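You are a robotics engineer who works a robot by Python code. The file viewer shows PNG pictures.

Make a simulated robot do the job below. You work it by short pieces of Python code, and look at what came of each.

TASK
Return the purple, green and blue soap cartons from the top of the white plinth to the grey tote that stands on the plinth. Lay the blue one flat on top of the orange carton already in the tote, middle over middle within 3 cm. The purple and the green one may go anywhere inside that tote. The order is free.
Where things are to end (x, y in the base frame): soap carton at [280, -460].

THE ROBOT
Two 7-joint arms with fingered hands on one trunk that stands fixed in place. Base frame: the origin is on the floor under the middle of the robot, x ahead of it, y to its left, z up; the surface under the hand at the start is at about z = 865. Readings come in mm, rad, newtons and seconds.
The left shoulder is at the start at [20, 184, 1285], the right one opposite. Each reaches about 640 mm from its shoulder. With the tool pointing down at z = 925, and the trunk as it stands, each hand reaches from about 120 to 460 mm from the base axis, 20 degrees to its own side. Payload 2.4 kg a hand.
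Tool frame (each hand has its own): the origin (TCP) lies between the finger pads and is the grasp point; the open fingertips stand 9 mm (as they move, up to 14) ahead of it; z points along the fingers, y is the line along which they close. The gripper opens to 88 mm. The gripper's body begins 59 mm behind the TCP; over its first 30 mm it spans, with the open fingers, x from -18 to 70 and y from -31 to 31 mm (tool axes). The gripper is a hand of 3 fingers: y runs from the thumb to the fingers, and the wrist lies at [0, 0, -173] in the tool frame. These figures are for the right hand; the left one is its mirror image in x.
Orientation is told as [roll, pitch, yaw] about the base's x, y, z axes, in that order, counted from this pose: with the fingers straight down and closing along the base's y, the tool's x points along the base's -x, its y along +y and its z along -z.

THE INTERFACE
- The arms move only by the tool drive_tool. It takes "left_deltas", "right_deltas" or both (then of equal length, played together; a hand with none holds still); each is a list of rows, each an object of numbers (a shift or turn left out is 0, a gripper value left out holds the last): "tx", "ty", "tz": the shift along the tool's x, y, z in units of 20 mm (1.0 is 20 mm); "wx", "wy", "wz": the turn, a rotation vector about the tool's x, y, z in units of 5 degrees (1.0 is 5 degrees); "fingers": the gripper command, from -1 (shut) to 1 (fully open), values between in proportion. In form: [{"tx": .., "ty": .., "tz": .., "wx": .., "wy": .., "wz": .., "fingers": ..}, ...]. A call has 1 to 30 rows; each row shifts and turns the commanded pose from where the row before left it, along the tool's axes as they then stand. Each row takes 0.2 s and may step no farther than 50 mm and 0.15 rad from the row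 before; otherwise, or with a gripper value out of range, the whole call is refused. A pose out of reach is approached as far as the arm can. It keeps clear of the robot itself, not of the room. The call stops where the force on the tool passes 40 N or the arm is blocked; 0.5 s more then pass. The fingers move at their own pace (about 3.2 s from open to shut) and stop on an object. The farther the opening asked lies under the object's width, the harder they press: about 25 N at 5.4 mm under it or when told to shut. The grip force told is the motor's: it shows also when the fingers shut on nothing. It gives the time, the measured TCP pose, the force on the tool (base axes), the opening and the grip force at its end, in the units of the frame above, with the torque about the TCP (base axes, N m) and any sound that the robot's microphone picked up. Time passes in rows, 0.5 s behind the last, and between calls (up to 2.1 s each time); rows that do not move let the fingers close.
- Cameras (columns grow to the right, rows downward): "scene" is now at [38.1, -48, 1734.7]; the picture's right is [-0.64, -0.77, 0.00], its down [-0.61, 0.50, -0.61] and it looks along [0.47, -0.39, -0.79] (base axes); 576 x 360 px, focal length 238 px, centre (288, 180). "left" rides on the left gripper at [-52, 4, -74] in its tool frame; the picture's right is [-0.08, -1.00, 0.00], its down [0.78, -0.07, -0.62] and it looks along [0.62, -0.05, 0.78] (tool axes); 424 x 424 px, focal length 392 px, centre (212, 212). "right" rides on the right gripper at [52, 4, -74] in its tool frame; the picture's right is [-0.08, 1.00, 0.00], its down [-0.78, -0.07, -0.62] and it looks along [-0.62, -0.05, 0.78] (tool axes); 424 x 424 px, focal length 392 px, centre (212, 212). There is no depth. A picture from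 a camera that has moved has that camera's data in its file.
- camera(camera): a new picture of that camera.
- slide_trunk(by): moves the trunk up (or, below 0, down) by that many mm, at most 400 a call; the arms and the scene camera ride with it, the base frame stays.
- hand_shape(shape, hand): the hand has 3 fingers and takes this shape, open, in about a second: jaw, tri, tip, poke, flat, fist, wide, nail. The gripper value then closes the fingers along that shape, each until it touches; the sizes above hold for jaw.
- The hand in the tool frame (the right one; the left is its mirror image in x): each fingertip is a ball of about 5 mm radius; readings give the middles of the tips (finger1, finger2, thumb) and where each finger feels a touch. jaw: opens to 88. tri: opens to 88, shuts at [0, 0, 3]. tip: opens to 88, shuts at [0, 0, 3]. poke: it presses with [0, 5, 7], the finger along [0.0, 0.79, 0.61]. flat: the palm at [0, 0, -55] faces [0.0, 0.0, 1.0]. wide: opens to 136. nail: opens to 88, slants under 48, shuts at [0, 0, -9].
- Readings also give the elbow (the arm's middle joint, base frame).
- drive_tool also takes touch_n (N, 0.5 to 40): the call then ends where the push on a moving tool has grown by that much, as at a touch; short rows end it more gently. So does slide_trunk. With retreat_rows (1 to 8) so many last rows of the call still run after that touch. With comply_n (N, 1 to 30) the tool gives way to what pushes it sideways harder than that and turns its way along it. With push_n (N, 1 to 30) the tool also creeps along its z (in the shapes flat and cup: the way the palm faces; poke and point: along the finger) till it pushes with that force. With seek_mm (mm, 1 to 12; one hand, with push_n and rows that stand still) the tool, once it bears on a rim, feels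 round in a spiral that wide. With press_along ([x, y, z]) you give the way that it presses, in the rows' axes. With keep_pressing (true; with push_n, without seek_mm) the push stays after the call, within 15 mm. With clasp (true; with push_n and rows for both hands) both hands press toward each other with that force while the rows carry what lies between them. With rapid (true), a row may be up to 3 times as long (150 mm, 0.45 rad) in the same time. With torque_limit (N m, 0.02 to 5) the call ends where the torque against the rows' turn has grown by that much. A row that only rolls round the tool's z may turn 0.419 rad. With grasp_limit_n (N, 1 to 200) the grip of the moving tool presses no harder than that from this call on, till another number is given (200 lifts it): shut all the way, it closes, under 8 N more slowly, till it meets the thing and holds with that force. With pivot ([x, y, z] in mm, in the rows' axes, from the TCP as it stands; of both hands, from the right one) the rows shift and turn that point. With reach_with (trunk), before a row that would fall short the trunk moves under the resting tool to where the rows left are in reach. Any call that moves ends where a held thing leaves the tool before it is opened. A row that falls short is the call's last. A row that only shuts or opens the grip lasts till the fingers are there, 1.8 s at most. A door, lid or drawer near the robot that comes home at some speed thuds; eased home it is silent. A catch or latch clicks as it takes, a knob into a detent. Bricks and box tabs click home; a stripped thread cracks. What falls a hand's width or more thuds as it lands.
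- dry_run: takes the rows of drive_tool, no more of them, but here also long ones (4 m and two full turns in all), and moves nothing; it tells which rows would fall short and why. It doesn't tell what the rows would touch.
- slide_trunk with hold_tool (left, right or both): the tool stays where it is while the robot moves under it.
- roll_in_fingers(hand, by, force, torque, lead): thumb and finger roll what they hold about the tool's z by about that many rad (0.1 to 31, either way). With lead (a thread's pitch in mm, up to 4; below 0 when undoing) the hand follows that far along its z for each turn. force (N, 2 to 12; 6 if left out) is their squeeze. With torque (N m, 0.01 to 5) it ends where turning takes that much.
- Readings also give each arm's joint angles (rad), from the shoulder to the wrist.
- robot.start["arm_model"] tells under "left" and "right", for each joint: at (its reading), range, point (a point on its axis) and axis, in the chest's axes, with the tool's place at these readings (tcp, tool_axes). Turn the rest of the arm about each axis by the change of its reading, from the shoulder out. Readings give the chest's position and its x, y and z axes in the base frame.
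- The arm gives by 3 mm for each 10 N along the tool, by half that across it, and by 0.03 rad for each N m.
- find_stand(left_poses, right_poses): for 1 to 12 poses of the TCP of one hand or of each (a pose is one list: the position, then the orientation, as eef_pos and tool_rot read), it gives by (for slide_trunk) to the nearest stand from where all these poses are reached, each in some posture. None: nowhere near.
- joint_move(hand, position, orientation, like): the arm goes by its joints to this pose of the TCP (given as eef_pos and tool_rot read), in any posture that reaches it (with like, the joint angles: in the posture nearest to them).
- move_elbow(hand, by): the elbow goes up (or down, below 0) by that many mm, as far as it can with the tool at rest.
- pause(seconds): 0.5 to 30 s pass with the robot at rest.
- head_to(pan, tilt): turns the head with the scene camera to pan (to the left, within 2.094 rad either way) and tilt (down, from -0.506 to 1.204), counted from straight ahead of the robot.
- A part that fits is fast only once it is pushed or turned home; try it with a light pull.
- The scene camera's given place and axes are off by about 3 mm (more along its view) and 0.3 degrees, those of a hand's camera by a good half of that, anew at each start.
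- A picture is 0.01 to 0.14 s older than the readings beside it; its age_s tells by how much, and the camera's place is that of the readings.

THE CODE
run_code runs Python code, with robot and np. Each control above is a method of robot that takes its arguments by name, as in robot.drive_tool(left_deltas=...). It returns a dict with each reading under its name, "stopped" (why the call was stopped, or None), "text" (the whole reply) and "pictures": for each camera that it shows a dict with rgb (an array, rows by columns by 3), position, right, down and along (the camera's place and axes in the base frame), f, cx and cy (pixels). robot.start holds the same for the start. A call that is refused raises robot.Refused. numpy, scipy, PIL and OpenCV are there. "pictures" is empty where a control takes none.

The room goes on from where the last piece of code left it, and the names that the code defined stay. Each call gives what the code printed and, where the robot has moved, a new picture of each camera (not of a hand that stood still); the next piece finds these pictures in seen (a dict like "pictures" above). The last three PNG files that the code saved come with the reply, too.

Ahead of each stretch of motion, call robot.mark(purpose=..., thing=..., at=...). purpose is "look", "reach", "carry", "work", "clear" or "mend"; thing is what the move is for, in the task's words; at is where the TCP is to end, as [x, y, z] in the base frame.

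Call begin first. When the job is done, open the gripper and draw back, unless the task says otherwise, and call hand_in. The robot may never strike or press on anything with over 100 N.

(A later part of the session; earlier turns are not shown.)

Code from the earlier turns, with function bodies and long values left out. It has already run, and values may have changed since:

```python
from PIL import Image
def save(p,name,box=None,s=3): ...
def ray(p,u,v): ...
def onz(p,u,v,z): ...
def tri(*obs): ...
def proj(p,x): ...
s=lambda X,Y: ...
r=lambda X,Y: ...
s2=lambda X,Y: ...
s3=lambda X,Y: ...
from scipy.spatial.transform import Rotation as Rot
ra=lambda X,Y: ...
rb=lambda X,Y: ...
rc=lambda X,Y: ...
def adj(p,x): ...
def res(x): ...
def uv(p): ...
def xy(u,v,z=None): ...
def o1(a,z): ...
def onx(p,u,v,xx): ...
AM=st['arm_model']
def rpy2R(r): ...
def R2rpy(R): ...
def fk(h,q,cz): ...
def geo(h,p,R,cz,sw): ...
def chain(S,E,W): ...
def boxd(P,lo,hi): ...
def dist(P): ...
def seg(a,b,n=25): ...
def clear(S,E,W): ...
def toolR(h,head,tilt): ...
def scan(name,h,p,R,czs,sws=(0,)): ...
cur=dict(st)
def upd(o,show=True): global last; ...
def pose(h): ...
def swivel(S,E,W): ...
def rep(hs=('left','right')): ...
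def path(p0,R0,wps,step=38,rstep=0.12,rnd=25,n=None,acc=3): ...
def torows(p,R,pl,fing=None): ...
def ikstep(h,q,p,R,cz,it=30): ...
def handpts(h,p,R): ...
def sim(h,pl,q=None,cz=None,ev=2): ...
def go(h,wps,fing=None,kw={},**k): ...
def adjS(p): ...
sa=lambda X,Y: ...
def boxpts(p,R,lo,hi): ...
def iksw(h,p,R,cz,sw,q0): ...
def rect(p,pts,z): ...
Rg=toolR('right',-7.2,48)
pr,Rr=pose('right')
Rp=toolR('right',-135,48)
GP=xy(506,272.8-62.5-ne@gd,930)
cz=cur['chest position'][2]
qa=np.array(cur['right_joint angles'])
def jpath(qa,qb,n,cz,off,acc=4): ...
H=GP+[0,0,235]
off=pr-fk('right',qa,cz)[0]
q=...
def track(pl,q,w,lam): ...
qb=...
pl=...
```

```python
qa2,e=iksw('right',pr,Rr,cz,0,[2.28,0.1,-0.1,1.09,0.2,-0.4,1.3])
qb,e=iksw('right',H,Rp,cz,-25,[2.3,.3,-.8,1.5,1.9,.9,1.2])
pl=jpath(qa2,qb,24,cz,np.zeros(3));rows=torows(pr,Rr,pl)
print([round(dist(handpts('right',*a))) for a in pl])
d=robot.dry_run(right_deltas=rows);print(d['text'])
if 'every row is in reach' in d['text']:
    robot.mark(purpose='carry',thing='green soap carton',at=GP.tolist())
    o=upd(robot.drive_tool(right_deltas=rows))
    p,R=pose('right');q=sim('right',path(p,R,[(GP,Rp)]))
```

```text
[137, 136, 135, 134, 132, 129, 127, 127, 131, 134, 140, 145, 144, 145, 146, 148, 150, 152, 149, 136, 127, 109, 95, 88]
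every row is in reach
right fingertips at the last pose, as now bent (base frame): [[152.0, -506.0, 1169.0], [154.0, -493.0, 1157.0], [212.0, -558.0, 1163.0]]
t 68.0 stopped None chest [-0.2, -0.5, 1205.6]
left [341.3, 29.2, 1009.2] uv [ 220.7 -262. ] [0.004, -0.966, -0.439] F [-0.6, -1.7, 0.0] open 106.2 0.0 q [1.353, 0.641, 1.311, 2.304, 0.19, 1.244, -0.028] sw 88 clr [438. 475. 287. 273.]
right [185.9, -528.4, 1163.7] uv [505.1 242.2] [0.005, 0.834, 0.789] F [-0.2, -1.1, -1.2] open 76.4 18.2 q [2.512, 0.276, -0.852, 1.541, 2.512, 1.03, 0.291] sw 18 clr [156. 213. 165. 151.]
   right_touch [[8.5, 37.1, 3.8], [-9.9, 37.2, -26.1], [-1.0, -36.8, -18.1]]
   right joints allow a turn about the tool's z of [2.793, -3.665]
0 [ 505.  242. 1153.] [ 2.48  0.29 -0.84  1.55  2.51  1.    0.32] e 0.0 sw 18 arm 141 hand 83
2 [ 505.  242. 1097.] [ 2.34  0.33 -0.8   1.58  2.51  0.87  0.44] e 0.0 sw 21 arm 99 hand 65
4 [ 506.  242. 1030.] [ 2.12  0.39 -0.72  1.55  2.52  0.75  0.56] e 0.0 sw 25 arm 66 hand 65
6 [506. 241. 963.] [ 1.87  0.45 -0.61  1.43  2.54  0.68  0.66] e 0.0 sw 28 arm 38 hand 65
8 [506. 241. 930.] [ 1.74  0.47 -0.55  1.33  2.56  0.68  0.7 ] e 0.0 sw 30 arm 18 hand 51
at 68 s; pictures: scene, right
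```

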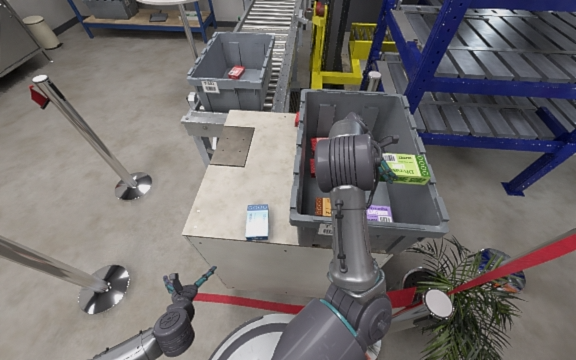

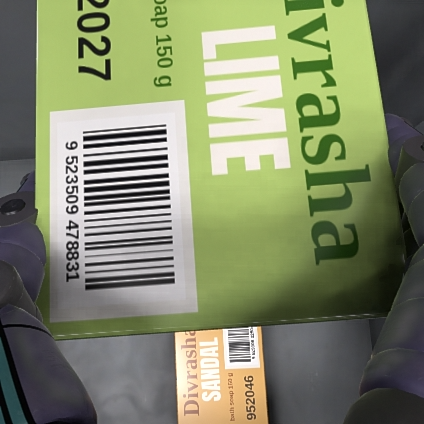

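```python
SG=adjS(seen['scene']);RG=seen['right'];save(SG,'a.png',(225,190,295,250),14)
print('orange sides',[uv(onz(RG,*a,905)).round(1).tolist() for a in[(175,335),(177,423),(262,328),(269,423)]])
o=go('right',[(GP+[0,0,28],Rp)],step=32)
```

```text
orange sides [[553.9, 175.5, 905.0], [555.1, 105.0, 905.0], [479.1, 177.8, 905.0], [479.1, 102.4, 905.0]]
t 70.2 stopped None chest [-0.2, -0.4, 1205.6]
left [341.4, 29.2, 1009.2] uv [ 220.8 -262.1] [0.004, -0.966, -0.439] F [-0.4, -0.6, 0.7] open 106.2 0.0 q [1.353, 0.641, 1.311, 2.304, 0.19, 1.244, -0.028] sw 88 clr [438. 475. 287. 273.]
right [186.7, -527.9, 961.3] uv [505.3 241.3] [-0.007, 0.84, 0.783] F [0.0, -0.4, -1.1] open 76.4 18.2 q [1.885, 0.475, -0.571, 1.428, 2.454, 0.705, 0.73] sw 25 clr [66. 82. 37. 45.]
   right_touch [[8.3, 36.6, 3.9], [-8.9, 36.6, -26.0], [-1.2, -36.8, -17.8]]
   right joints allow a turn about the tool's z of [2.443, -4.014]
at 70 s; pictures: scene, right, a.png
```

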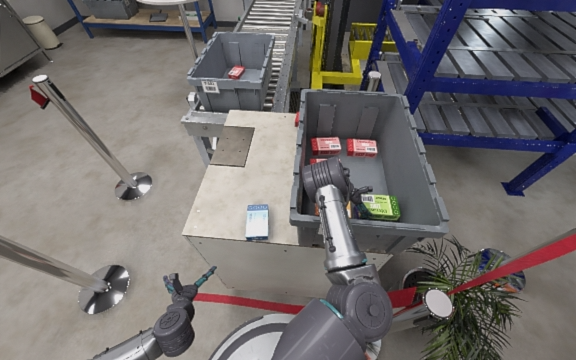

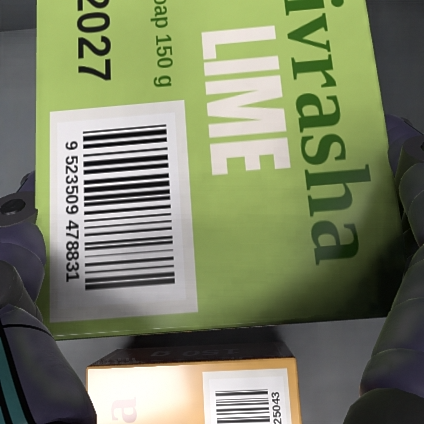

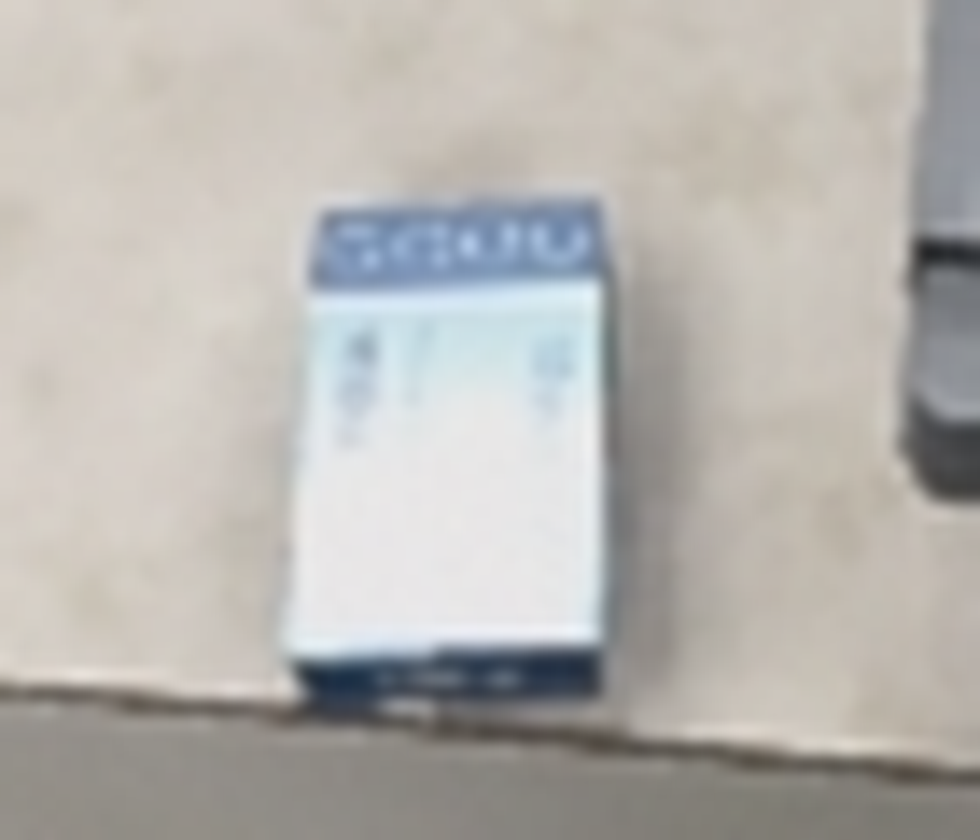

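```python
RH=seen['right']
print('orange end',[uv(onz(RH,*a,906)).round(1).tolist() for a in[(86,367),(296,357)]])
sg=lambda X,Y:(225+X/14,190+Y/14)
QB=rect(SG,[sg(315,207),sg(603,197),sg(603,645),sg(283,657)],899)
p,R=pose('right')
o=go('right',[(np.r_[p[:2],921],R)],step=4,acc=1,kw=dict(touch_n=4))
```

```text
orange end [[555.7, 192.4, 906.0], [482.4, 192.5, 906.0]]
[ 414.1 -217.4  899. ] [ 446.5 -139.1  899. ] head -36.9 [76.0, 126.4, 77.1, 126.4]
t 72.8 stopped stopped in row 11 (right hand): the force on the tool changed by as much as was asked; the commanded pose now lies on the row's line, as far along as the tool got chest [-0.2, -0.1, 1206.0]
left [341.3, 29.5, 1009.1] uv [ 220.5 -262.2] [0.004, -0.964, -0.437] F [-0.3, 0.1, -0.3] open 106.2 0.1 q [1.351, 0.641, 1.311, 2.304, 0.188, 1.244, -0.026] sw 89 clr [438. 475. 287. 273.]
right [187.6, -529.5, 929.0] uv [507.1 241.8] [-0.001, 0.841, 0.785] F [0.3, -0.4, 0.0] open 76.4 17.8 q [1.768, 0.532, -0.468, 1.319, 2.4, 0.728, 0.787] sw 23 clr [46. 56. 21. 45.]
   right_touch [[8.1, 36.4, 4.3], [-8.5, 37.3, -25.9], [-0.2, -36.8, -17.3]]
   right joints allow a turn about the tool's z of [2.443, -4.014]
   stopped in row 11 (right hand) the force on the tool changed by as much as was asked; the commanded pose now lies on the row's line, as far along as the tool got
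at 73 s; pictures: scene, right
```

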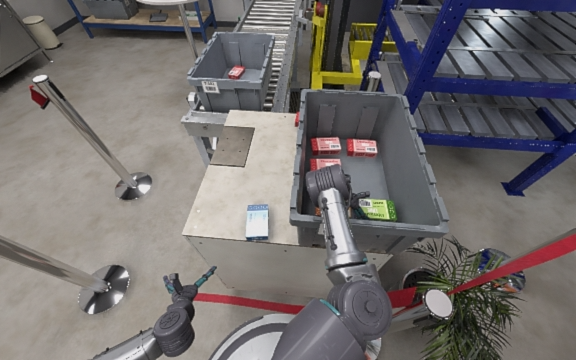

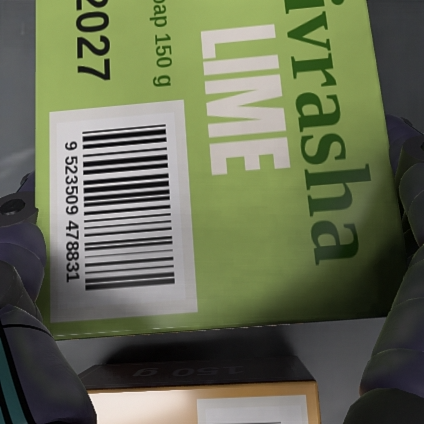

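```python
p,R=pose('right');cz=cur['chest position'][2];q0=np.array(cur['right_joint angles'])
Rbl=toolR('right',-36.9,0);BL=np.array([413,-219.5,887.])
UP=xy(506,230,1090)
q1=q0
for a in path(p,R,[(UP,R)]):q1,_=ikstep('right',q1,*a,cz)
cands={}
for sw1 in(0,15,30):
    q2,e=iksw('right',BL+[0,0,285],Rbl,cz,sw1,[2.4,-.1,-.4,1.2,.4,-1.3,1.8])
    jp=jpath(q1,q2,8,cz,np.zeros(3),acc=1)
    wps=[(p+xy(0,-8,50),R),(UP,R)]+jp+[(BL+[0,0,65],Rbl)]
    pl=path(p,R,wps,rnd=22,step=44,rstep=0.14);cands[sw1]=pl
    print(sw1,len(pl),[track(pl,q0,w,lam) for w in([1]*7,[2,2,2,2,1,1,1]) for lam in(1e-5,2e-3)],min(round(dist(handpts('right',*a))) for a in pl))
q=sim('right',cands[15])
```

```text
0 32 [(-40, 0.27, 2.39), (-39, 0.27, 2.39), (-35, 0.3, 2.47), (-34, 0.31, 2.47)] 2
15 31 [(-38, 0.28, 2.39), (-38, 0.29, 2.4), (-33, 0.31, 2.48), (-32, 0.31, 2.49)] 17
30 31 [(-37, 0.29, 2.41), (-36, 0.29, 2.43), (-31, 0.32, 2.51), (-30, 0.32, 2.51)] 29
0 [507. 239. 943.] [ 1.83  0.52 -0.5   1.36  2.39  0.73  0.78] e 0.0 sw 22 arm 29 hand 65
2 [ 507.  233. 1016.] [ 2.12  0.45 -0.61  1.52  2.37  0.81  0.7 ] e 0.1 sw 18 arm 53 hand 66
4 [ 522.  221. 1094.] [ 2.37  0.36 -0.69  1.57  2.35  0.88  0.58] e 0.0 sw 15 arm 82 hand 82
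6 [ 572.  192. 1111.] [ 2.35  0.3  -0.69  1.54  2.25  0.68  0.65] e 0.0 sw 17 arm 81 hand 90
8 [ 612.  148. 1129.] [ 2.34  0.23 -0.69  1.52  2.17  0.46  0.71] e 0.0 sw 20 arm 82 hand 75
10 [ 643.   93. 1149.] [ 2.32  0.17 -0.7   1.47  2.09  0.23  0.77] e 0.0 sw 22 arm 86 hand 61
12 [ 655.   27. 1166.] [ 2.35  0.14 -0.65  1.44  2.04  0.05  0.75] e 0.0 sw 21 arm 95 hand 55
14 [ 647.  -40. 1178.] [ 2.46  0.28 -0.38  1.4   1.9   0.06  0.58] e 0.0 sw 2 arm 108 hand 17
16 [ 620. -100. 1183.] [2.49 0.59 0.14 1.35 1.9  0.33 0.08] e 0.0 sw -32 arm 123 hand 50
18 [ 578. -145. 1181.] [ 2.4   0.69  0.48  1.29  2.1   0.58 -0.34] e 0.0 sw -49 arm 133 hand 85
20 [ 530. -165. 1173.] [ 2.34  0.65  0.64  1.24  2.26  0.85 -0.56] e 0.0 sw -53 arm 133 hand 99
22 [ 486. -161. 1168.] [ 2.32  0.56  0.68  1.18  2.35  1.15 -0.62] e 0.0 sw -51 arm 138 hand 95
24 [ 453. -141. 1168.] [ 2.33  0.46  0.65  1.14  2.39  1.42 -0.61] e 0.0 sw -46 arm 144 hand 78
26 [ 447. -137. 1084.] [ 2.21  0.49  0.59  1.31  2.33  1.2  -0.54] e 0.0 sw -43 arm 126 hand 60
28 [ 447. -137.  996.] [ 2.01  0.47  0.55  1.32  2.26  0.98 -0.5 ] e 0.0 sw -40 arm 69 hand 74
30 [ 447. -137.  952.] [ 1.88  0.45  0.55  1.27  2.24  0.89 -0.5 ] e 0.0 sw -38 arm 40 hand 74
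at 73 s; pictures: none, as the robot has not moved
```

```python
import itertools,time
t0=time.time();resu=[]
for (hd,tl,pm) in itertools.product((-37,-22),(50,62,74),(xy(600,-90,1180),xy(560,-150,1175),xy(620,-20,1185))):
    Rm=toolR('right',hd,tl)
    wps=[(p+xy(0,-8,50),R),(xy(512,228,1070),R),(xy(620,110,1165),toolR('right',-75,(tl+62)/2)),(pm,Rm),(xy(500,-160,1130),toolR('right',-33,22)),(BL+[0,0,130],Rbl),(BL+[0,0,65],Rbl)]
    pl=path(p,R,wps,rnd=25,step=44,rstep=0.14)
    r1=track(pl,q0,[1]*7,1e-4)
    resu.append((wps,pl))
    print(len(resu)-1,hd,tl,uv(pm).round(),len(pl),r1,track(pl,q0,[2,2,2,2,1,1,1],2e-3),min(round(dist(handpts('right',*a))) for a in pl))
print(time.time()-t0)
```

```text
0 -37 50 [ 600.  -90. 1180.] 25 (-28, 0.17, 2.47) (-19, 0.18, 2.65) 39
1 -37 50 [ 560. -150. 1175.] 26 (-28, 0.18, 2.47) (-19, 0.2, 2.66) 37
2 -37 50 [ 620.  -20. 1185.] 26 (-28, 0.19, 2.47) (-20, 0.2, 2.64) 35
3 -37 62 [ 600.  -90. 1180.] 27 (39, 0.42, 2.39) (39, 0.29, 2.39) 39
4 -37 62 [ 560. -150. 1175.] 28 (-28, 0.31, 2.46) (-20, 0.36, 2.64) 37
5 -37 62 [ 620.  -20. 1185.] 27 (41, 0.34, 2.39) (36, 0.31, 2.39) 32
6 -37 74 [ 600.  -90. 1180.] 28 (34, 0.43, 2.39) (33, 0.26, 2.39) 40
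7 -37 74 [ 560. -150. 1175.] 29 (24, 0.42, 2.39) (25, 0.66, 2.39) 38
8 -37 74 [ 620.  -20. 1185.] 28 (28, 0.46, 2.39) (26, 0.34, 2.39) 32
9 -22 50 [ 600.  -90. 1180.] 27 (-29, 0.24, 2.45) (-22, 0.25, 2.6) 40
10 -22 50 [ 560. -150. 1175.] 27 (-29, 0.21, 2.44) (-21, 0.22, 2.61) 37
11 -22 50 [ 620.  -20. 1185.] 28 (-28, 0.28, 2.46) (-22, 0.29, 2.59) 33
12 -22 62 [ 600.  -90. 1180.] 29 (41, 0.37, 2.39) (30, 0.32, 2.39) 40
13 -22 62 [ 560. -150. 1175.] 29 (-30, 0.45, 2.43) (33, 0.28, 2.39) 38
14 -22 62 [ 620.  -20. 1185.] 29 (41, 0.41, 2.39) (26, 0.34, 2.39) 32
15 -22 74 [ 600.  -90. 1180.] 30 (22, 0.45, 2.39) (19, 0.33, 2.39) 41
16 -22 74 [ 560. -150. 1175.] 30 (26, 0.45, 2.39) (24, 0.3, 2.39) 38
17 -22 74 [ 620.  -20. 1185.] 30 (17, 0.47, 2.39) (15, 0.38, 2.39) 31
1.506035566329956
at 73 s; pictures: none, as the robot has not moved
```

```python
for i in(6,15):
    print(i);q=sim('right',resu[i][1])
    print(robot.dry_run(right_deltas=torows(p,R,resu[i][1]))['text'])
```

```text
6
0 [507. 239. 943.] [ 1.83  0.52 -0.5   1.36  2.39  0.73  0.78] e 0.0 sw 22 arm 29 hand 65
2 [ 509.  231. 1016.] [ 2.11  0.46 -0.6   1.51  2.38  0.82  0.69] e 0.1 sw 18 arm 52 hand 68
4 [ 527.  211. 1083.] [ 2.29  0.33 -0.66  1.57  2.31  0.85  0.59] e 0.0 sw 17 arm 60 hand 84
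6 [ 555.  181. 1108.] [ 2.29  0.2  -0.67  1.63  2.17  0.71  0.6 ] e 0.0 sw 21 arm 53 hand 73
8 [ 582.  151. 1132.] [ 2.28  0.08 -0.72  1.67  2.    0.54  0.64] e 0.0 sw 28 arm 57 hand 64
10 [ 609.  121. 1156.] [ 2.22 -0.05 -0.85  1.68  1.77  0.29  0.79] e 0.0 sw 38 arm 65 hand 66
12 [ 615.   58. 1169.] [ 2.25 -0.14 -0.79  1.74  1.04  0.27  1.41] e 0.0 sw 38 arm 65 hand 40
14 [ 606.  -25. 1175.] [ 2.36 -0.12 -0.55  1.75  0.76  0.42  1.49] e 0.1 sw 26 arm 66 hand 46
16 [ 587.  -98. 1174.] [ 2.4  -0.15 -0.43  1.7   0.65  0.32  1.47] e 0.0 sw 23 arm 88 hand 50
18 [ 557. -120. 1158.] [ 2.38 -0.32 -0.56  1.62  0.8  -0.15  1.45] e 0.0 sw 35 arm 122 hand 54
20 [ 526. -142. 1143.] [ 2.31 -0.38 -0.66  1.46  0.77 -0.59  1.57] e 0.1 sw 42 arm 149 hand 68
22 [ 494. -156. 1114.] [ 2.24 -0.35 -0.65  1.31  0.72 -0.89  1.66] e 0.0 sw 41 arm 156 hand 80
24 [ 458. -142. 1038.] [ 2.11 -0.29 -0.57  1.34  0.75 -0.95  1.67] e 0.0 sw 36 arm 104 hand 65
26 [ 447. -137.  967.] [ 1.93 -0.24 -0.53  1.29  0.79 -0.87  1.66] e 0.0 sw 33 arm 71 hand 74
27 [ 447. -137.  952.] [ 1.89 -0.23 -0.52  1.27  0.79 -0.85  1.66] e 0.0 sw 33 arm 68 hand 74
every row is in reach
right fingertips at the last pose, as now bent (base frame): [[396.0, -254.0, 948.0], [379.0, -250.0, 948.0], [437.0, -185.0, 948.0]]
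15
0 [507. 240. 943.] [ 1.83  0.52 -0.5   1.36  2.39  0.73  0.78] e 0.0 sw 22 arm 29 hand 65
2 [ 509.  231. 1016.] [ 2.11  0.46 -0.6   1.51  2.38  0.82  0.69] e 0.1 sw 18 arm 52 hand 68
4 [ 527.  212. 1083.] [ 2.29  0.33 -0.66  1.57  2.31  0.86  0.59] e 0.0 sw 17 arm 60 hand 84
6 [ 554.  182. 1107.] [ 2.29  0.2  -0.67  1.63  2.17  0.72  0.6 ] e 0.0 sw 21 arm 53 hand 73
8 [ 582.  152. 1131.] [ 2.28  0.08 -0.72  1.67  2.01  0.54  0.64] e 0.0 sw 27 arm 57 hand 64
10 [ 609.  122. 1155.] [ 2.22 -0.04 -0.85  1.68  1.78  0.29  0.79] e 0.0 sw 38 arm 65 hand 66
12 [ 616.   74. 1168.] [ 2.28 -0.08 -0.79  1.75  0.93  0.29  1.48] e 0.0 sw 35 arm 67 hand 43
14 [ 610.   14. 1172.] [ 2.44  0.02 -0.55  1.82  0.57  0.49  1.53] e 0.1 sw 19 arm 65 hand 44
16 [ 604.  -46. 1177.] [ 2.5   0.12 -0.39  1.82  0.27  0.57  1.54] e 0.0 sw 8 arm 64 hand 46
18 [ 585. -100. 1173.] [ 2.52  0.12 -0.29  1.76  0.17  0.4   1.53] e 0.0 sw 4 arm 80 hand 51
20 [ 555. -121. 1158.] [ 2.5  -0.08 -0.35  1.67  0.36 -0.03  1.58] e 0.0 sw 16 arm 114 hand 55
22 [ 525. -142. 1143.] [ 2.42 -0.22 -0.43  1.49  0.43 -0.47  1.7 ] e 0.0 sw 25 arm 145 hand 69
24 [ 494. -156. 1114.] [ 2.31 -0.23 -0.44  1.31  0.43 -0.81  1.82] e 0.0 sw 27 arm 155 hand 80
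26 [ 458. -142. 1038.] [ 2.18 -0.17 -0.37  1.34  0.47 -0.87  1.82] e 0.0 sw 23 arm 104 hand 65
28 [ 447. -137.  967.] [ 1.98 -0.12 -0.33  1.29  0.5  -0.79  1.82] e 0.0 sw 20 arm 71 hand 74
29 [ 447. -137.  952.] [ 1.94 -0.11 -0.32  1.27  0.51 -0.76  1.82] e 0.0 sw 20 arm 66 hand 74
every row is in reach
right fingertips at the last pose, as now bent (base frame): [[395.0, -254.0, 948.0], [378.0, -250.0, 948.0], [437.0, -186.0, 948.0]]
at 73 s; pictures: scene
```

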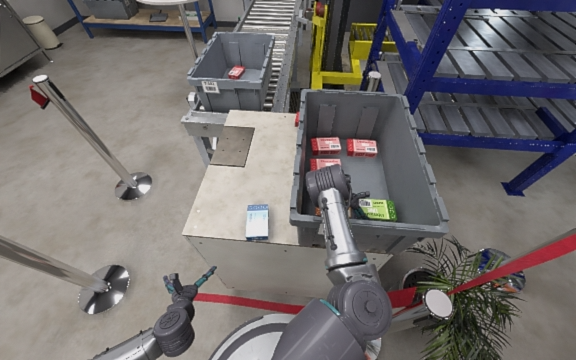

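```python
p,R=pose('right');U1=xy(510,229,1060)
robot.mark(purpose='clear',thing='green soap carton',at=U1.tolist())
pl=path(p,R,[(p+xy(0,-10,45),R),(U1,R)],rnd=10,acc=4,step=36)
o=upd(robot.drive_tool(right_deltas=[{'fingers':0.55}]+torows(p,R,pl)))
RI=robot.camera(camera='right')['pictures']['right'];save(RI,'a.png',None,2)
if o['stopped'] is None and abs(o['right_opening']-105)<5:
    p,R=pose('right')
    wps=[(xy(620,110,1180),toolR('right',-75,68)),(xy(600,-90,1192),toolR('right',-31,75)),(xy(500,-160,1140),toolR('right',-33,22)),(BL+[0,0,140],Rbl),(BL+[0,0,85],Rbl)]
    pl=path(p,R,wps,rnd=25,step=42,rstep=0.13)
    tr=[track(pl,cur['right_joint angles'],w,lam) for w,lam in(([1]*7,1e-4),([2,2,2,2,1,1,1],2e-3))];hc=min(dist(handpts('right',*a)) for a in pl)
    print(len(pl),tr,hc)
    if min(t[0] for t in tr)>5 and hc>35 and len(pl)<=30:
        robot.mark(purpose='reach',thing='blue soap carton',at=BL.tolist())
        o=upd(robot.drive_tool(right_deltas=torows(p,R,pl)))
```

```text
t 76.2 stopped None chest [0.5, 1.3, 1206.5]
left [341.3, 29.3, 1009.1] uv [ 220.6 -262.1] [0.003, -0.966, -0.44] F [-0.7, 0.7, -0.1] open 106.2 0.0 q [1.351, 0.641, 1.311, 2.304, 0.188, 1.244, -0.026] sw 89 clr [438. 475. 287. 273.]
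right [196.2, -519.1, 1061.5] uv [505.8 228.3] [-0.003, 0.841, 0.783] F [0.6, -0.3, 0.2] open 105.2 0.0 q [2.272, 0.405, -0.66, 1.571, 2.374, 0.885, 0.628] sw 16 clr [125. 162.  80.  66.]
   right joints allow a turn about the tool's z of [2.618, -3.84]
28 [(27, 0.53, 2.35), (29, 0.29, 2.35)] 54.50937686539095
t 82.3 stopped None chest [-0.0, 0.2, 1205.2]
left [341.4, 29.4, 1009.1] uv [ 220.6 -262.2] [0.003, -0.966, -0.44] F [-0.9, 0.1, -0.1] open 106.2 0.0 q [1.353, 0.641, 1.311, 2.306, 0.192, 1.244, -0.028] sw 89 clr [438. 475. 287. 273.]
right [415.3, -220.3, 969.4] uv [ 449.4 -137.9] [0.001, 0.004, 2.5] F [-1.0, 0.1, 0.0] open 105.1 0.0 q [1.988, -0.126, -0.346, 1.283, 0.518, -0.801, 1.805] sw 21 clr [108. 124.  74.  71.]
   right joints allow a turn about the tool's z of [1.396, -5.76]
at 82 s; pictures: scene, right, a.png
```

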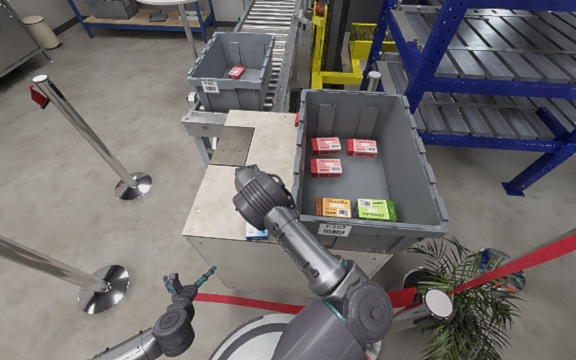

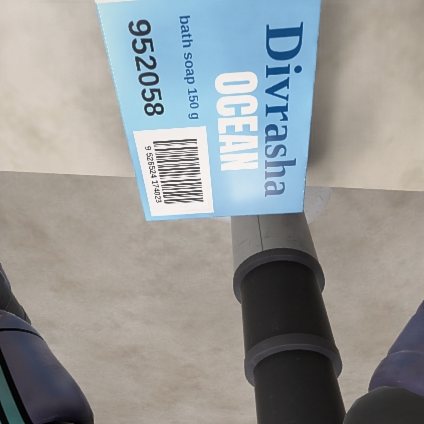

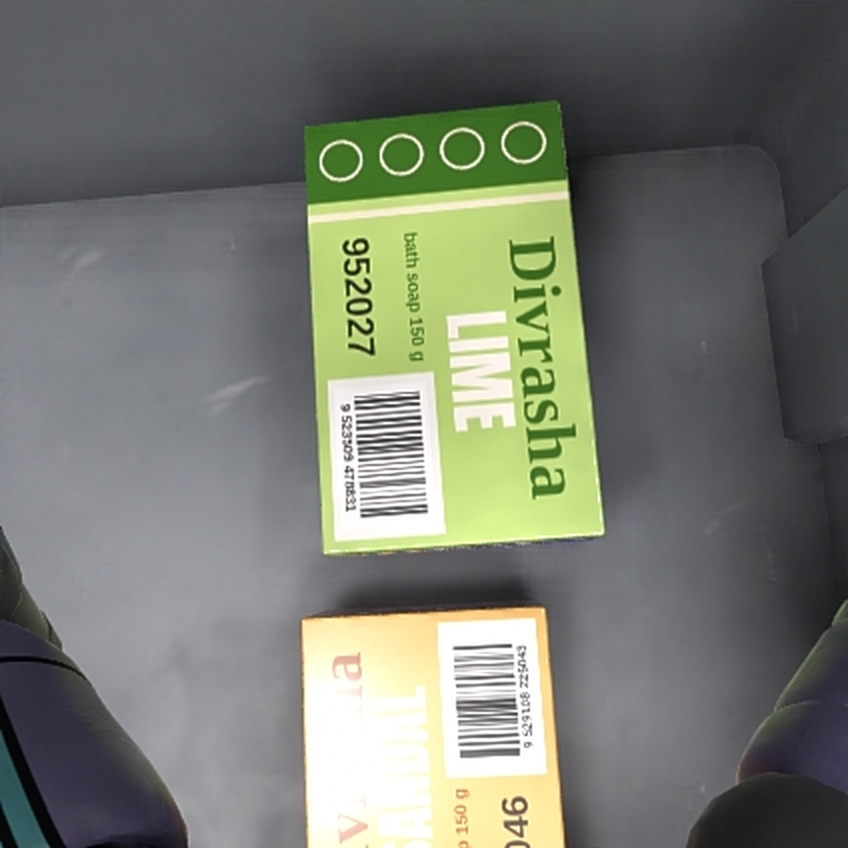

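```python
print('orange',[uv(onz(RI,a[0]/2,a[1]/2,905)).round(1).tolist() for a in[(301,618),(546,607),(305,847),(565,847)]])
print('green',[uv(onz(RI,a[0]/2,a[1]/2,941)).round(1).tolist() for a in[(305,127),(559,99),(606,536),(324,554)]])
RJ=seen['right']
qq=rect(RJ,[(96,0),(321,0),(304,212),(145,220)],899)
dd=(qq[0]+qq[1]-qq[2]-qq[3]);dd/=np.linalg.norm(dd)
BL=(qq[2]+qq[3])/2+dd*62.5;BL[2]=887;hb=np.degrees(np.arctan2(dd[1],dd[0]));Rbl=toolR('right',hb,0);print(BL,uv(BL),hb)
if np.linalg.norm(BL[:2]-[414,-219])<10:
    robot.mark(purpose='reach',thing='blue soap carton',at=BL.tolist())
    o=go('right',[(BL+[0,0,35],Rbl),(BL,Rbl)],step=5,rnd=5,acc=1,kw=dict(touch_n=6))
```

```text
orange [[556.9, 193.3, 905.0], [482.2, 192.7, 905.0], [557.6, 128.1, 905.0], [482.3, 125.6, 905.0]]
green [[543.5, 334.6, 941.0], [469.8, 336.3, 941.0], [468.2, 212.2, 941.0], [542.1, 211.7, 941.0]]
[ 398.8 -209.5  899. ] [ 430.1 -133.9  899. ] head -37.6 [74.8, 90.0, 76.0, 94.8]
[ 411.73428139 -219.40252038  887.        ] [ 446.28111239 -135.99909245  887.        ] -37.55431909160128
t 86.1 stopped None chest [0.1, 0.2, 1205.2]
left [341.4, 29.4, 1009.1] uv [ 220.6 -262.2] [0.003, -0.966, -0.44] F [-0.6, -0.5, 0.6] open 106.2 0.1 q [1.353, 0.641, 1.311, 2.306, 0.192, 1.244, -0.028] sw 89 clr [438. 475. 287. 273.]
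right [409.9, -219.5, 887.2] uv [ 445.1 -134.6] [0.002, -0.006, 2.482] F [-0.1, 0.2, 0.3] open 105.1 0.1 q [1.719, -0.087, -0.326, 1.114, 0.545, -0.696, 1.829] sw 21 clr [64. 63. 32. 66.]
   right joints allow a turn about the tool's z of [1.396, -5.585]
at 86 s; pictures: scene, right
```

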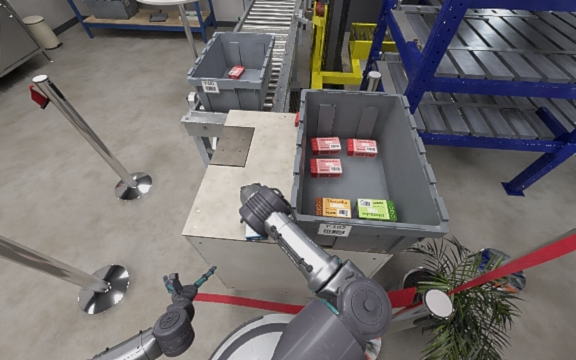

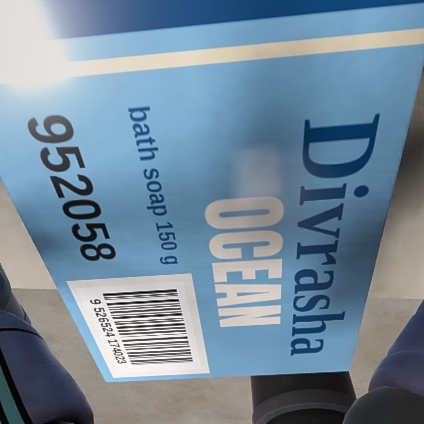

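```python
o=upd(robot.drive_tool(right_deltas=[{'fingers':-1}]+[{}]*2,grasp_limit_n=16))
tch=o.get('right_touch') or [None]
OB=xy(520,130,930);Rv=toolR('right',45,0)
if o['stopped'] is None and 66<o['right_opening']<78 and all(t is not None for t in tch) and o['right_finger_force']>12:
    p,R=pose('right')
    wps=[(p+[0,0,60],R),(xy(452,-132,1182),toolR('right',-5,0)),(xy(518,120,1182),toolR('right',30,0)),(OB+[0,0,90],Rv),(OB+[0,0,42],Rv)]
    pl=path(p,R,wps,rnd=30,step=37,acc=4)
    cl=min(dist(boxpts(*a,(-64,-38,-14),(64,38,26))) for a in pl[3:]);hc=min(dist(handpts('right',*a)) for a in pl[3:]);print(len(pl),cl,hc)
    sim('right',pl,ev=4)
    if cl>20 and hc>20 and len(pl)<=30:
        robot.mark(purpose='carry',thing='blue soap carton',at=OB.tolist())
        o=upd(robot.drive_tool(right_deltas=torows(p,R,pl)))
```

```text
t 88.5 stopped None chest [0.1, 0.3, 1205.2]
left [341.4, 29.5, 1009.1] uv [ 220.5 -262.3] [0.004, -0.965, -0.437] F [0.0, -0.7, 0.5] open 106.2 0.0 q [1.353, 0.641, 1.311, 2.306, 0.192, 1.244, -0.028] sw 89 clr [438. 475. 287. 273.]
right [410.1, -219.6, 887.7] uv [ 445.3 -134.7] [0.004, -0.006, 2.482] F [0.2, 1.2, 0.5] open 69.5 16.4 q [1.721, -0.089, -0.328, 1.114, 0.543, -0.696, 1.831] sw 21 clr [64. 63. 33. 67.]
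   left_mean force [0.08, 0.12, -0.14]
   right_mean force [0.15, 0.27, 0.06]
   right_touch [[7.9, 36.8, 3.5], [-8.9, 36.6, 3.1], [-0.5, -36.8, -12.1]]
   right joints allow a turn about the tool's z of [1.396, -5.585]
23 39.89598908549336 42.612703826706074
0 [ 445. -135.  897.] [ 1.76 -0.1  -0.33  1.15  0.54 -0.7   1.83] e 0.0 sw 21 arm 38 hand 26
4 [ 447. -134. 1015.] [ 2.13 -0.12 -0.33  1.34  0.45 -0.88  1.68] e 0.0 sw 20 arm 88 hand 64
8 [ 453. -127. 1161.] [ 2.42 -0.07 -0.33  1.17  0.28 -1.3   1.41] e 0.0 sw 16 arm 165 hand 67
12 [ 488.    7. 1182.] [ 2.66  0.22 -0.44  1.37  0.03 -1.25  0.83] e 0.0 sw 2 arm 167 hand 60
16 [ 518.  122. 1136.] [ 2.75  0.55 -0.57  1.39 -0.22 -1.13  0.32] e 0.0 sw -12 arm 156 hand 92
20 [520. 130. 999.] [ 2.46  0.76 -0.45  1.47 -0.32 -0.74  0.19] e 0.0 sw -12 arm 90 hand 43
22 [520. 130. 972.] [ 2.36  0.8  -0.39  1.44 -0.33 -0.68  0.19] e 0.0 sw -12 arm 82 hand 43
t 93.6 stopped None chest [-0.0, -0.0, 1205.2]
left [341.4, 29.3, 1009.1] uv [ 220.7 -262.1] [0.003, -0.965, -0.438] F [0.2, 0.6, -0.4] open 106.2 0.0 q [1.353, 0.641, 1.311, 2.306, 0.192, 1.244, -0.028] sw 89 clr [438. 475. 287. 273.]
right [275.1, -460.7, 969.7] uv [520.3 131.2] [0.002, 0.005, -2.358] F [0.3, 0.4, -1.4] open 69.4 16.0 q [2.347, 0.796, -0.401, 1.44, -0.291, -0.674, 0.161] sw -11 clr [104. 133.  82.  82.]
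   right_touch [[7.3, 37.1, 3.7], [-7.8, 36.2, 2.9], [0.6, -37.9, -12.1]]
   right joints allow a turn about the tool's z of [3.665, -3.665]
at 94 s; pictures: scene, right
```

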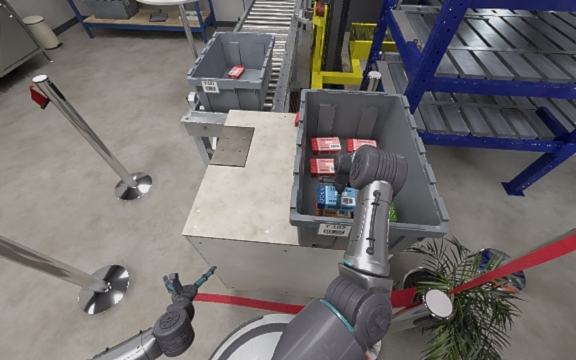

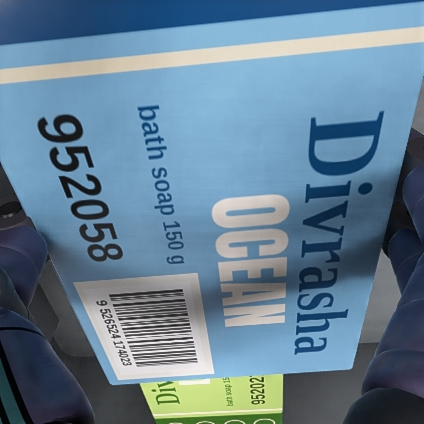

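```python
p,R=pose('right')
e_=np.array([uv(onz(seen['right'],*a,p[2]+12)) for a in[(112,385),(357,371)]]);print(e_.round(1))
corr=np.array([519.6,192.8])-e_.mean(0)[:2];print(corr)
tgt=np.r_[p[:2]+xy(*corr),921]
if np.linalg.norm(corr)<10:
    robot.mark(purpose='carry',thing='blue soap carton',at=[float(tgt[0]),float(tgt[1]),929])
    o=go('right',[(tgt+[0,0,28],R),(tgt,R)],step=4.5,rnd=4,acc=1,kw=dict(touch_n=4))
```

```text
[[484.3 193.  981.7]
 [558.3 191.5 981.7]]
[-1.74450743  0.58974535]
t 96.4 stopped stopped in row 11 (right hand): the force on the tool changed by as much as was asked; the commanded pose now lies on the row's line, as far along as the tool got chest [-0.1, 0.2, 1205.1]
left [341.2, 29.5, 1009.1] uv [ 220.4 -262.1] [0.004, -0.963, -0.438] F [0.0, 0.4, 0.4] open 106.2 0.0 q [1.353, 0.641, 1.311, 2.306, 0.192, 1.244, -0.028] sw 89 clr [438. 475. 287. 273.]
right [274.6, -459.6, 926.3] uv [519.2 130.8] [0.005, 0.004, -2.357] F [0.6, 0.4, 0.3] open 68.8 15.6 q [2.157, 0.841, -0.291, 1.381, -0.279, -0.588, 0.152] sw -9 clr [ 80. 103.  57.  67.]
   right_touch [[7.9, 36.4, 3.8], [-7.7, 36.3, 2.6], [-0.4, -37.7, -13.2]]
   right joints allow a turn about the tool's z of [3.665, -3.665]
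   stopped in row 11 (right hand) the force on the tool changed by as much as was asked; the commanded pose now lies on the row's line, as far along as the tool got
at 96 s; pictures: scene, right
```

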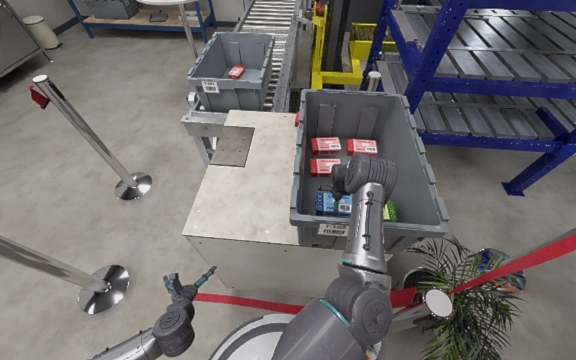

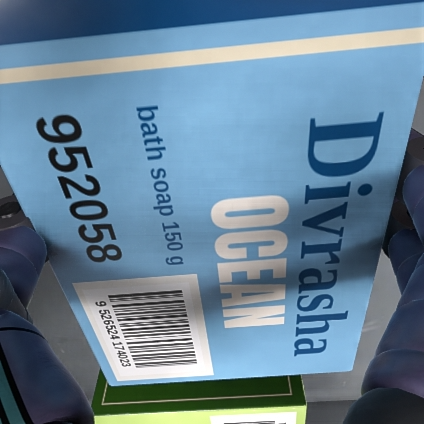

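```python
p,R=pose('right');END=xy(490,20,1215)
robot.mark(purpose='clear',thing='blue soap carton',at=END.tolist())
pl=path(p,R,[(p+[0,0,70],R),(xy(512,112,1150),R),(END,R)],rnd=25,acc=4)
print(min(dist(handpts('right',*a)) for a in pl))
o=upd(robot.drive_tool(right_deltas=[{'fingers':0.55}]+torows(p,R,pl,{4:1})))
```

```text
41.77568402101008
t 100.8 stopped None chest [-0.0, 0.2, 1205.2]
left [341.4, 29.4, 1009.1] uv [ 220.6 -262.2] [0.003, -0.966, -0.438] F [0.5, 0.0, 0.1] open 106.2 0.0 q [1.353, 0.641, 1.311, 2.306, 0.192, 1.244, -0.028] sw 89 clr [438. 475. 287. 273.]
right [333.7, -360.4, 1217.5] uv [490.8  18.9] [0.001, 0.004, -2.357] F [0.1, 0.0, 0.5] open 135.9 0.0 q [2.724, 0.283, -0.387, 1.253, -0.08, -1.396, 0.333] sw -5 clr [168. 243. 233. 227.]
   right joints allow a turn about the tool's z of [3.316, -3.84]
at 101 s; pictures: scene, right
```

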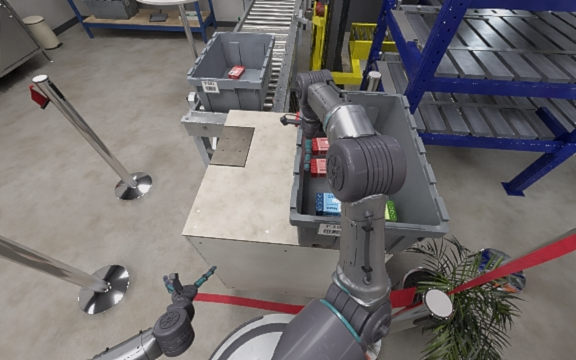

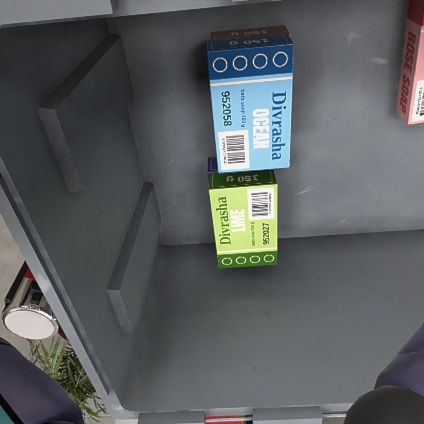

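```python
RK=seen['right'];save(RK,'a.png',(170,10,330,280),5)
qb_=rect(RK,[(207,51),(293,44),(290,167),(217,172)],940)
print('blue end',uv((qb_[0]+qb_[1])/2).round(1),'orange end',uv((onz(RK,210,41,903)+onz(RK,289,34,903))/2).round(1))
a=np.array(SG['rgb'],float);b=np.array(seen['scene']['rgb'],float)
Image.fromarray(((a+b)/2).astype(np.uint8)).crop((170,70,470,270)).resize((1200,800),Image.LANCZOS).save('b.png')
```

```text
[ 277.6 -456.5  940. ] [519.  126.5 940. ] head 45.2 [73.6, 123.0, 76.5, 123.1]
blue end [518.9  65.  940. ] orange end [521.2  66.5 903. ]
at 101 s; pictures: a.png, b.png
```

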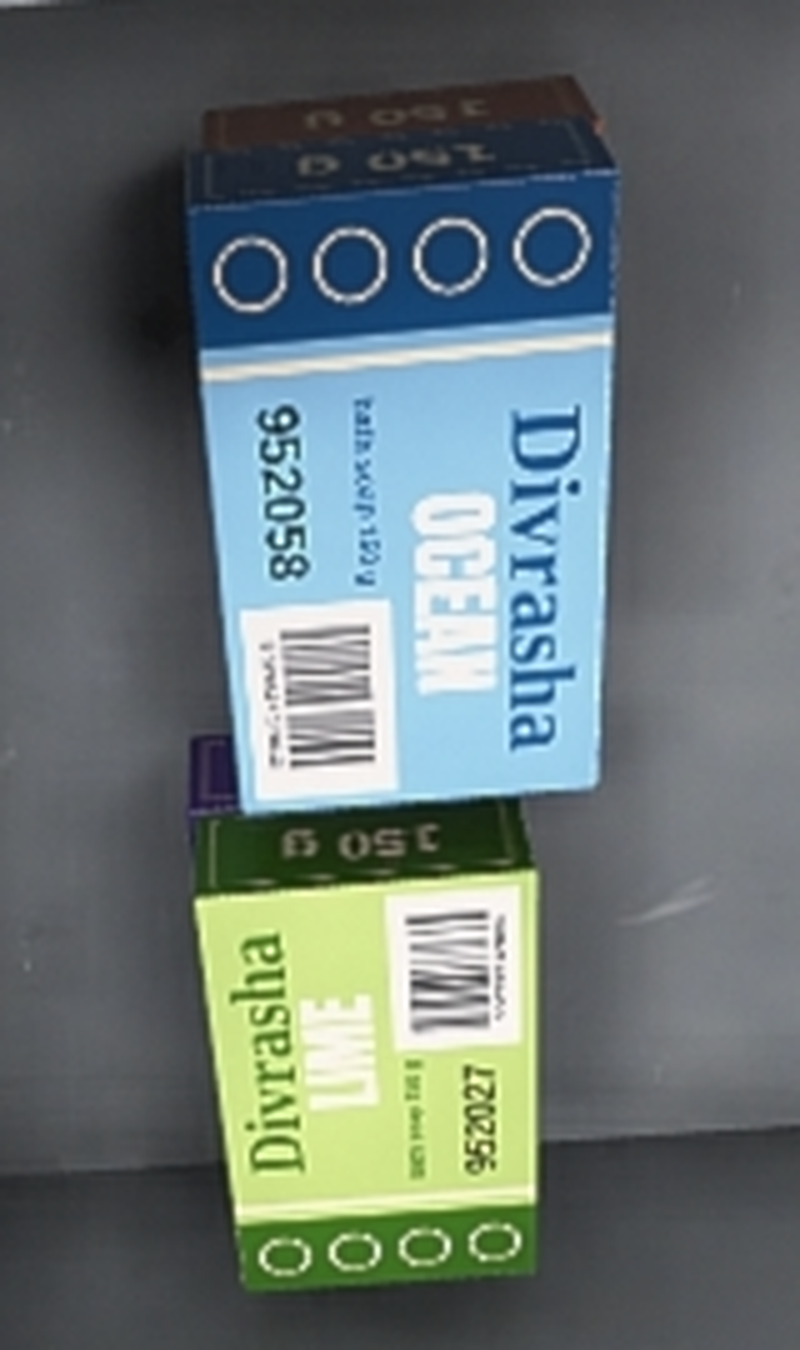

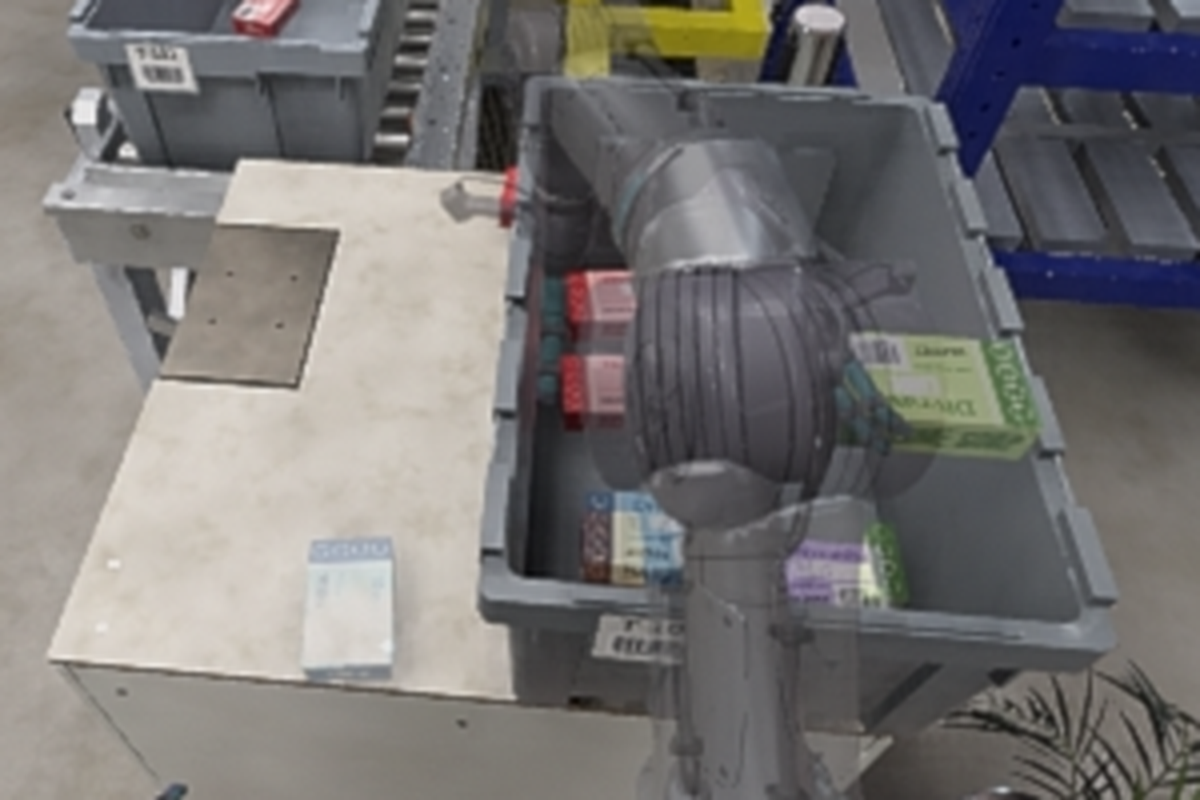

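Request:
hand_in()

```text
Handed in.
```

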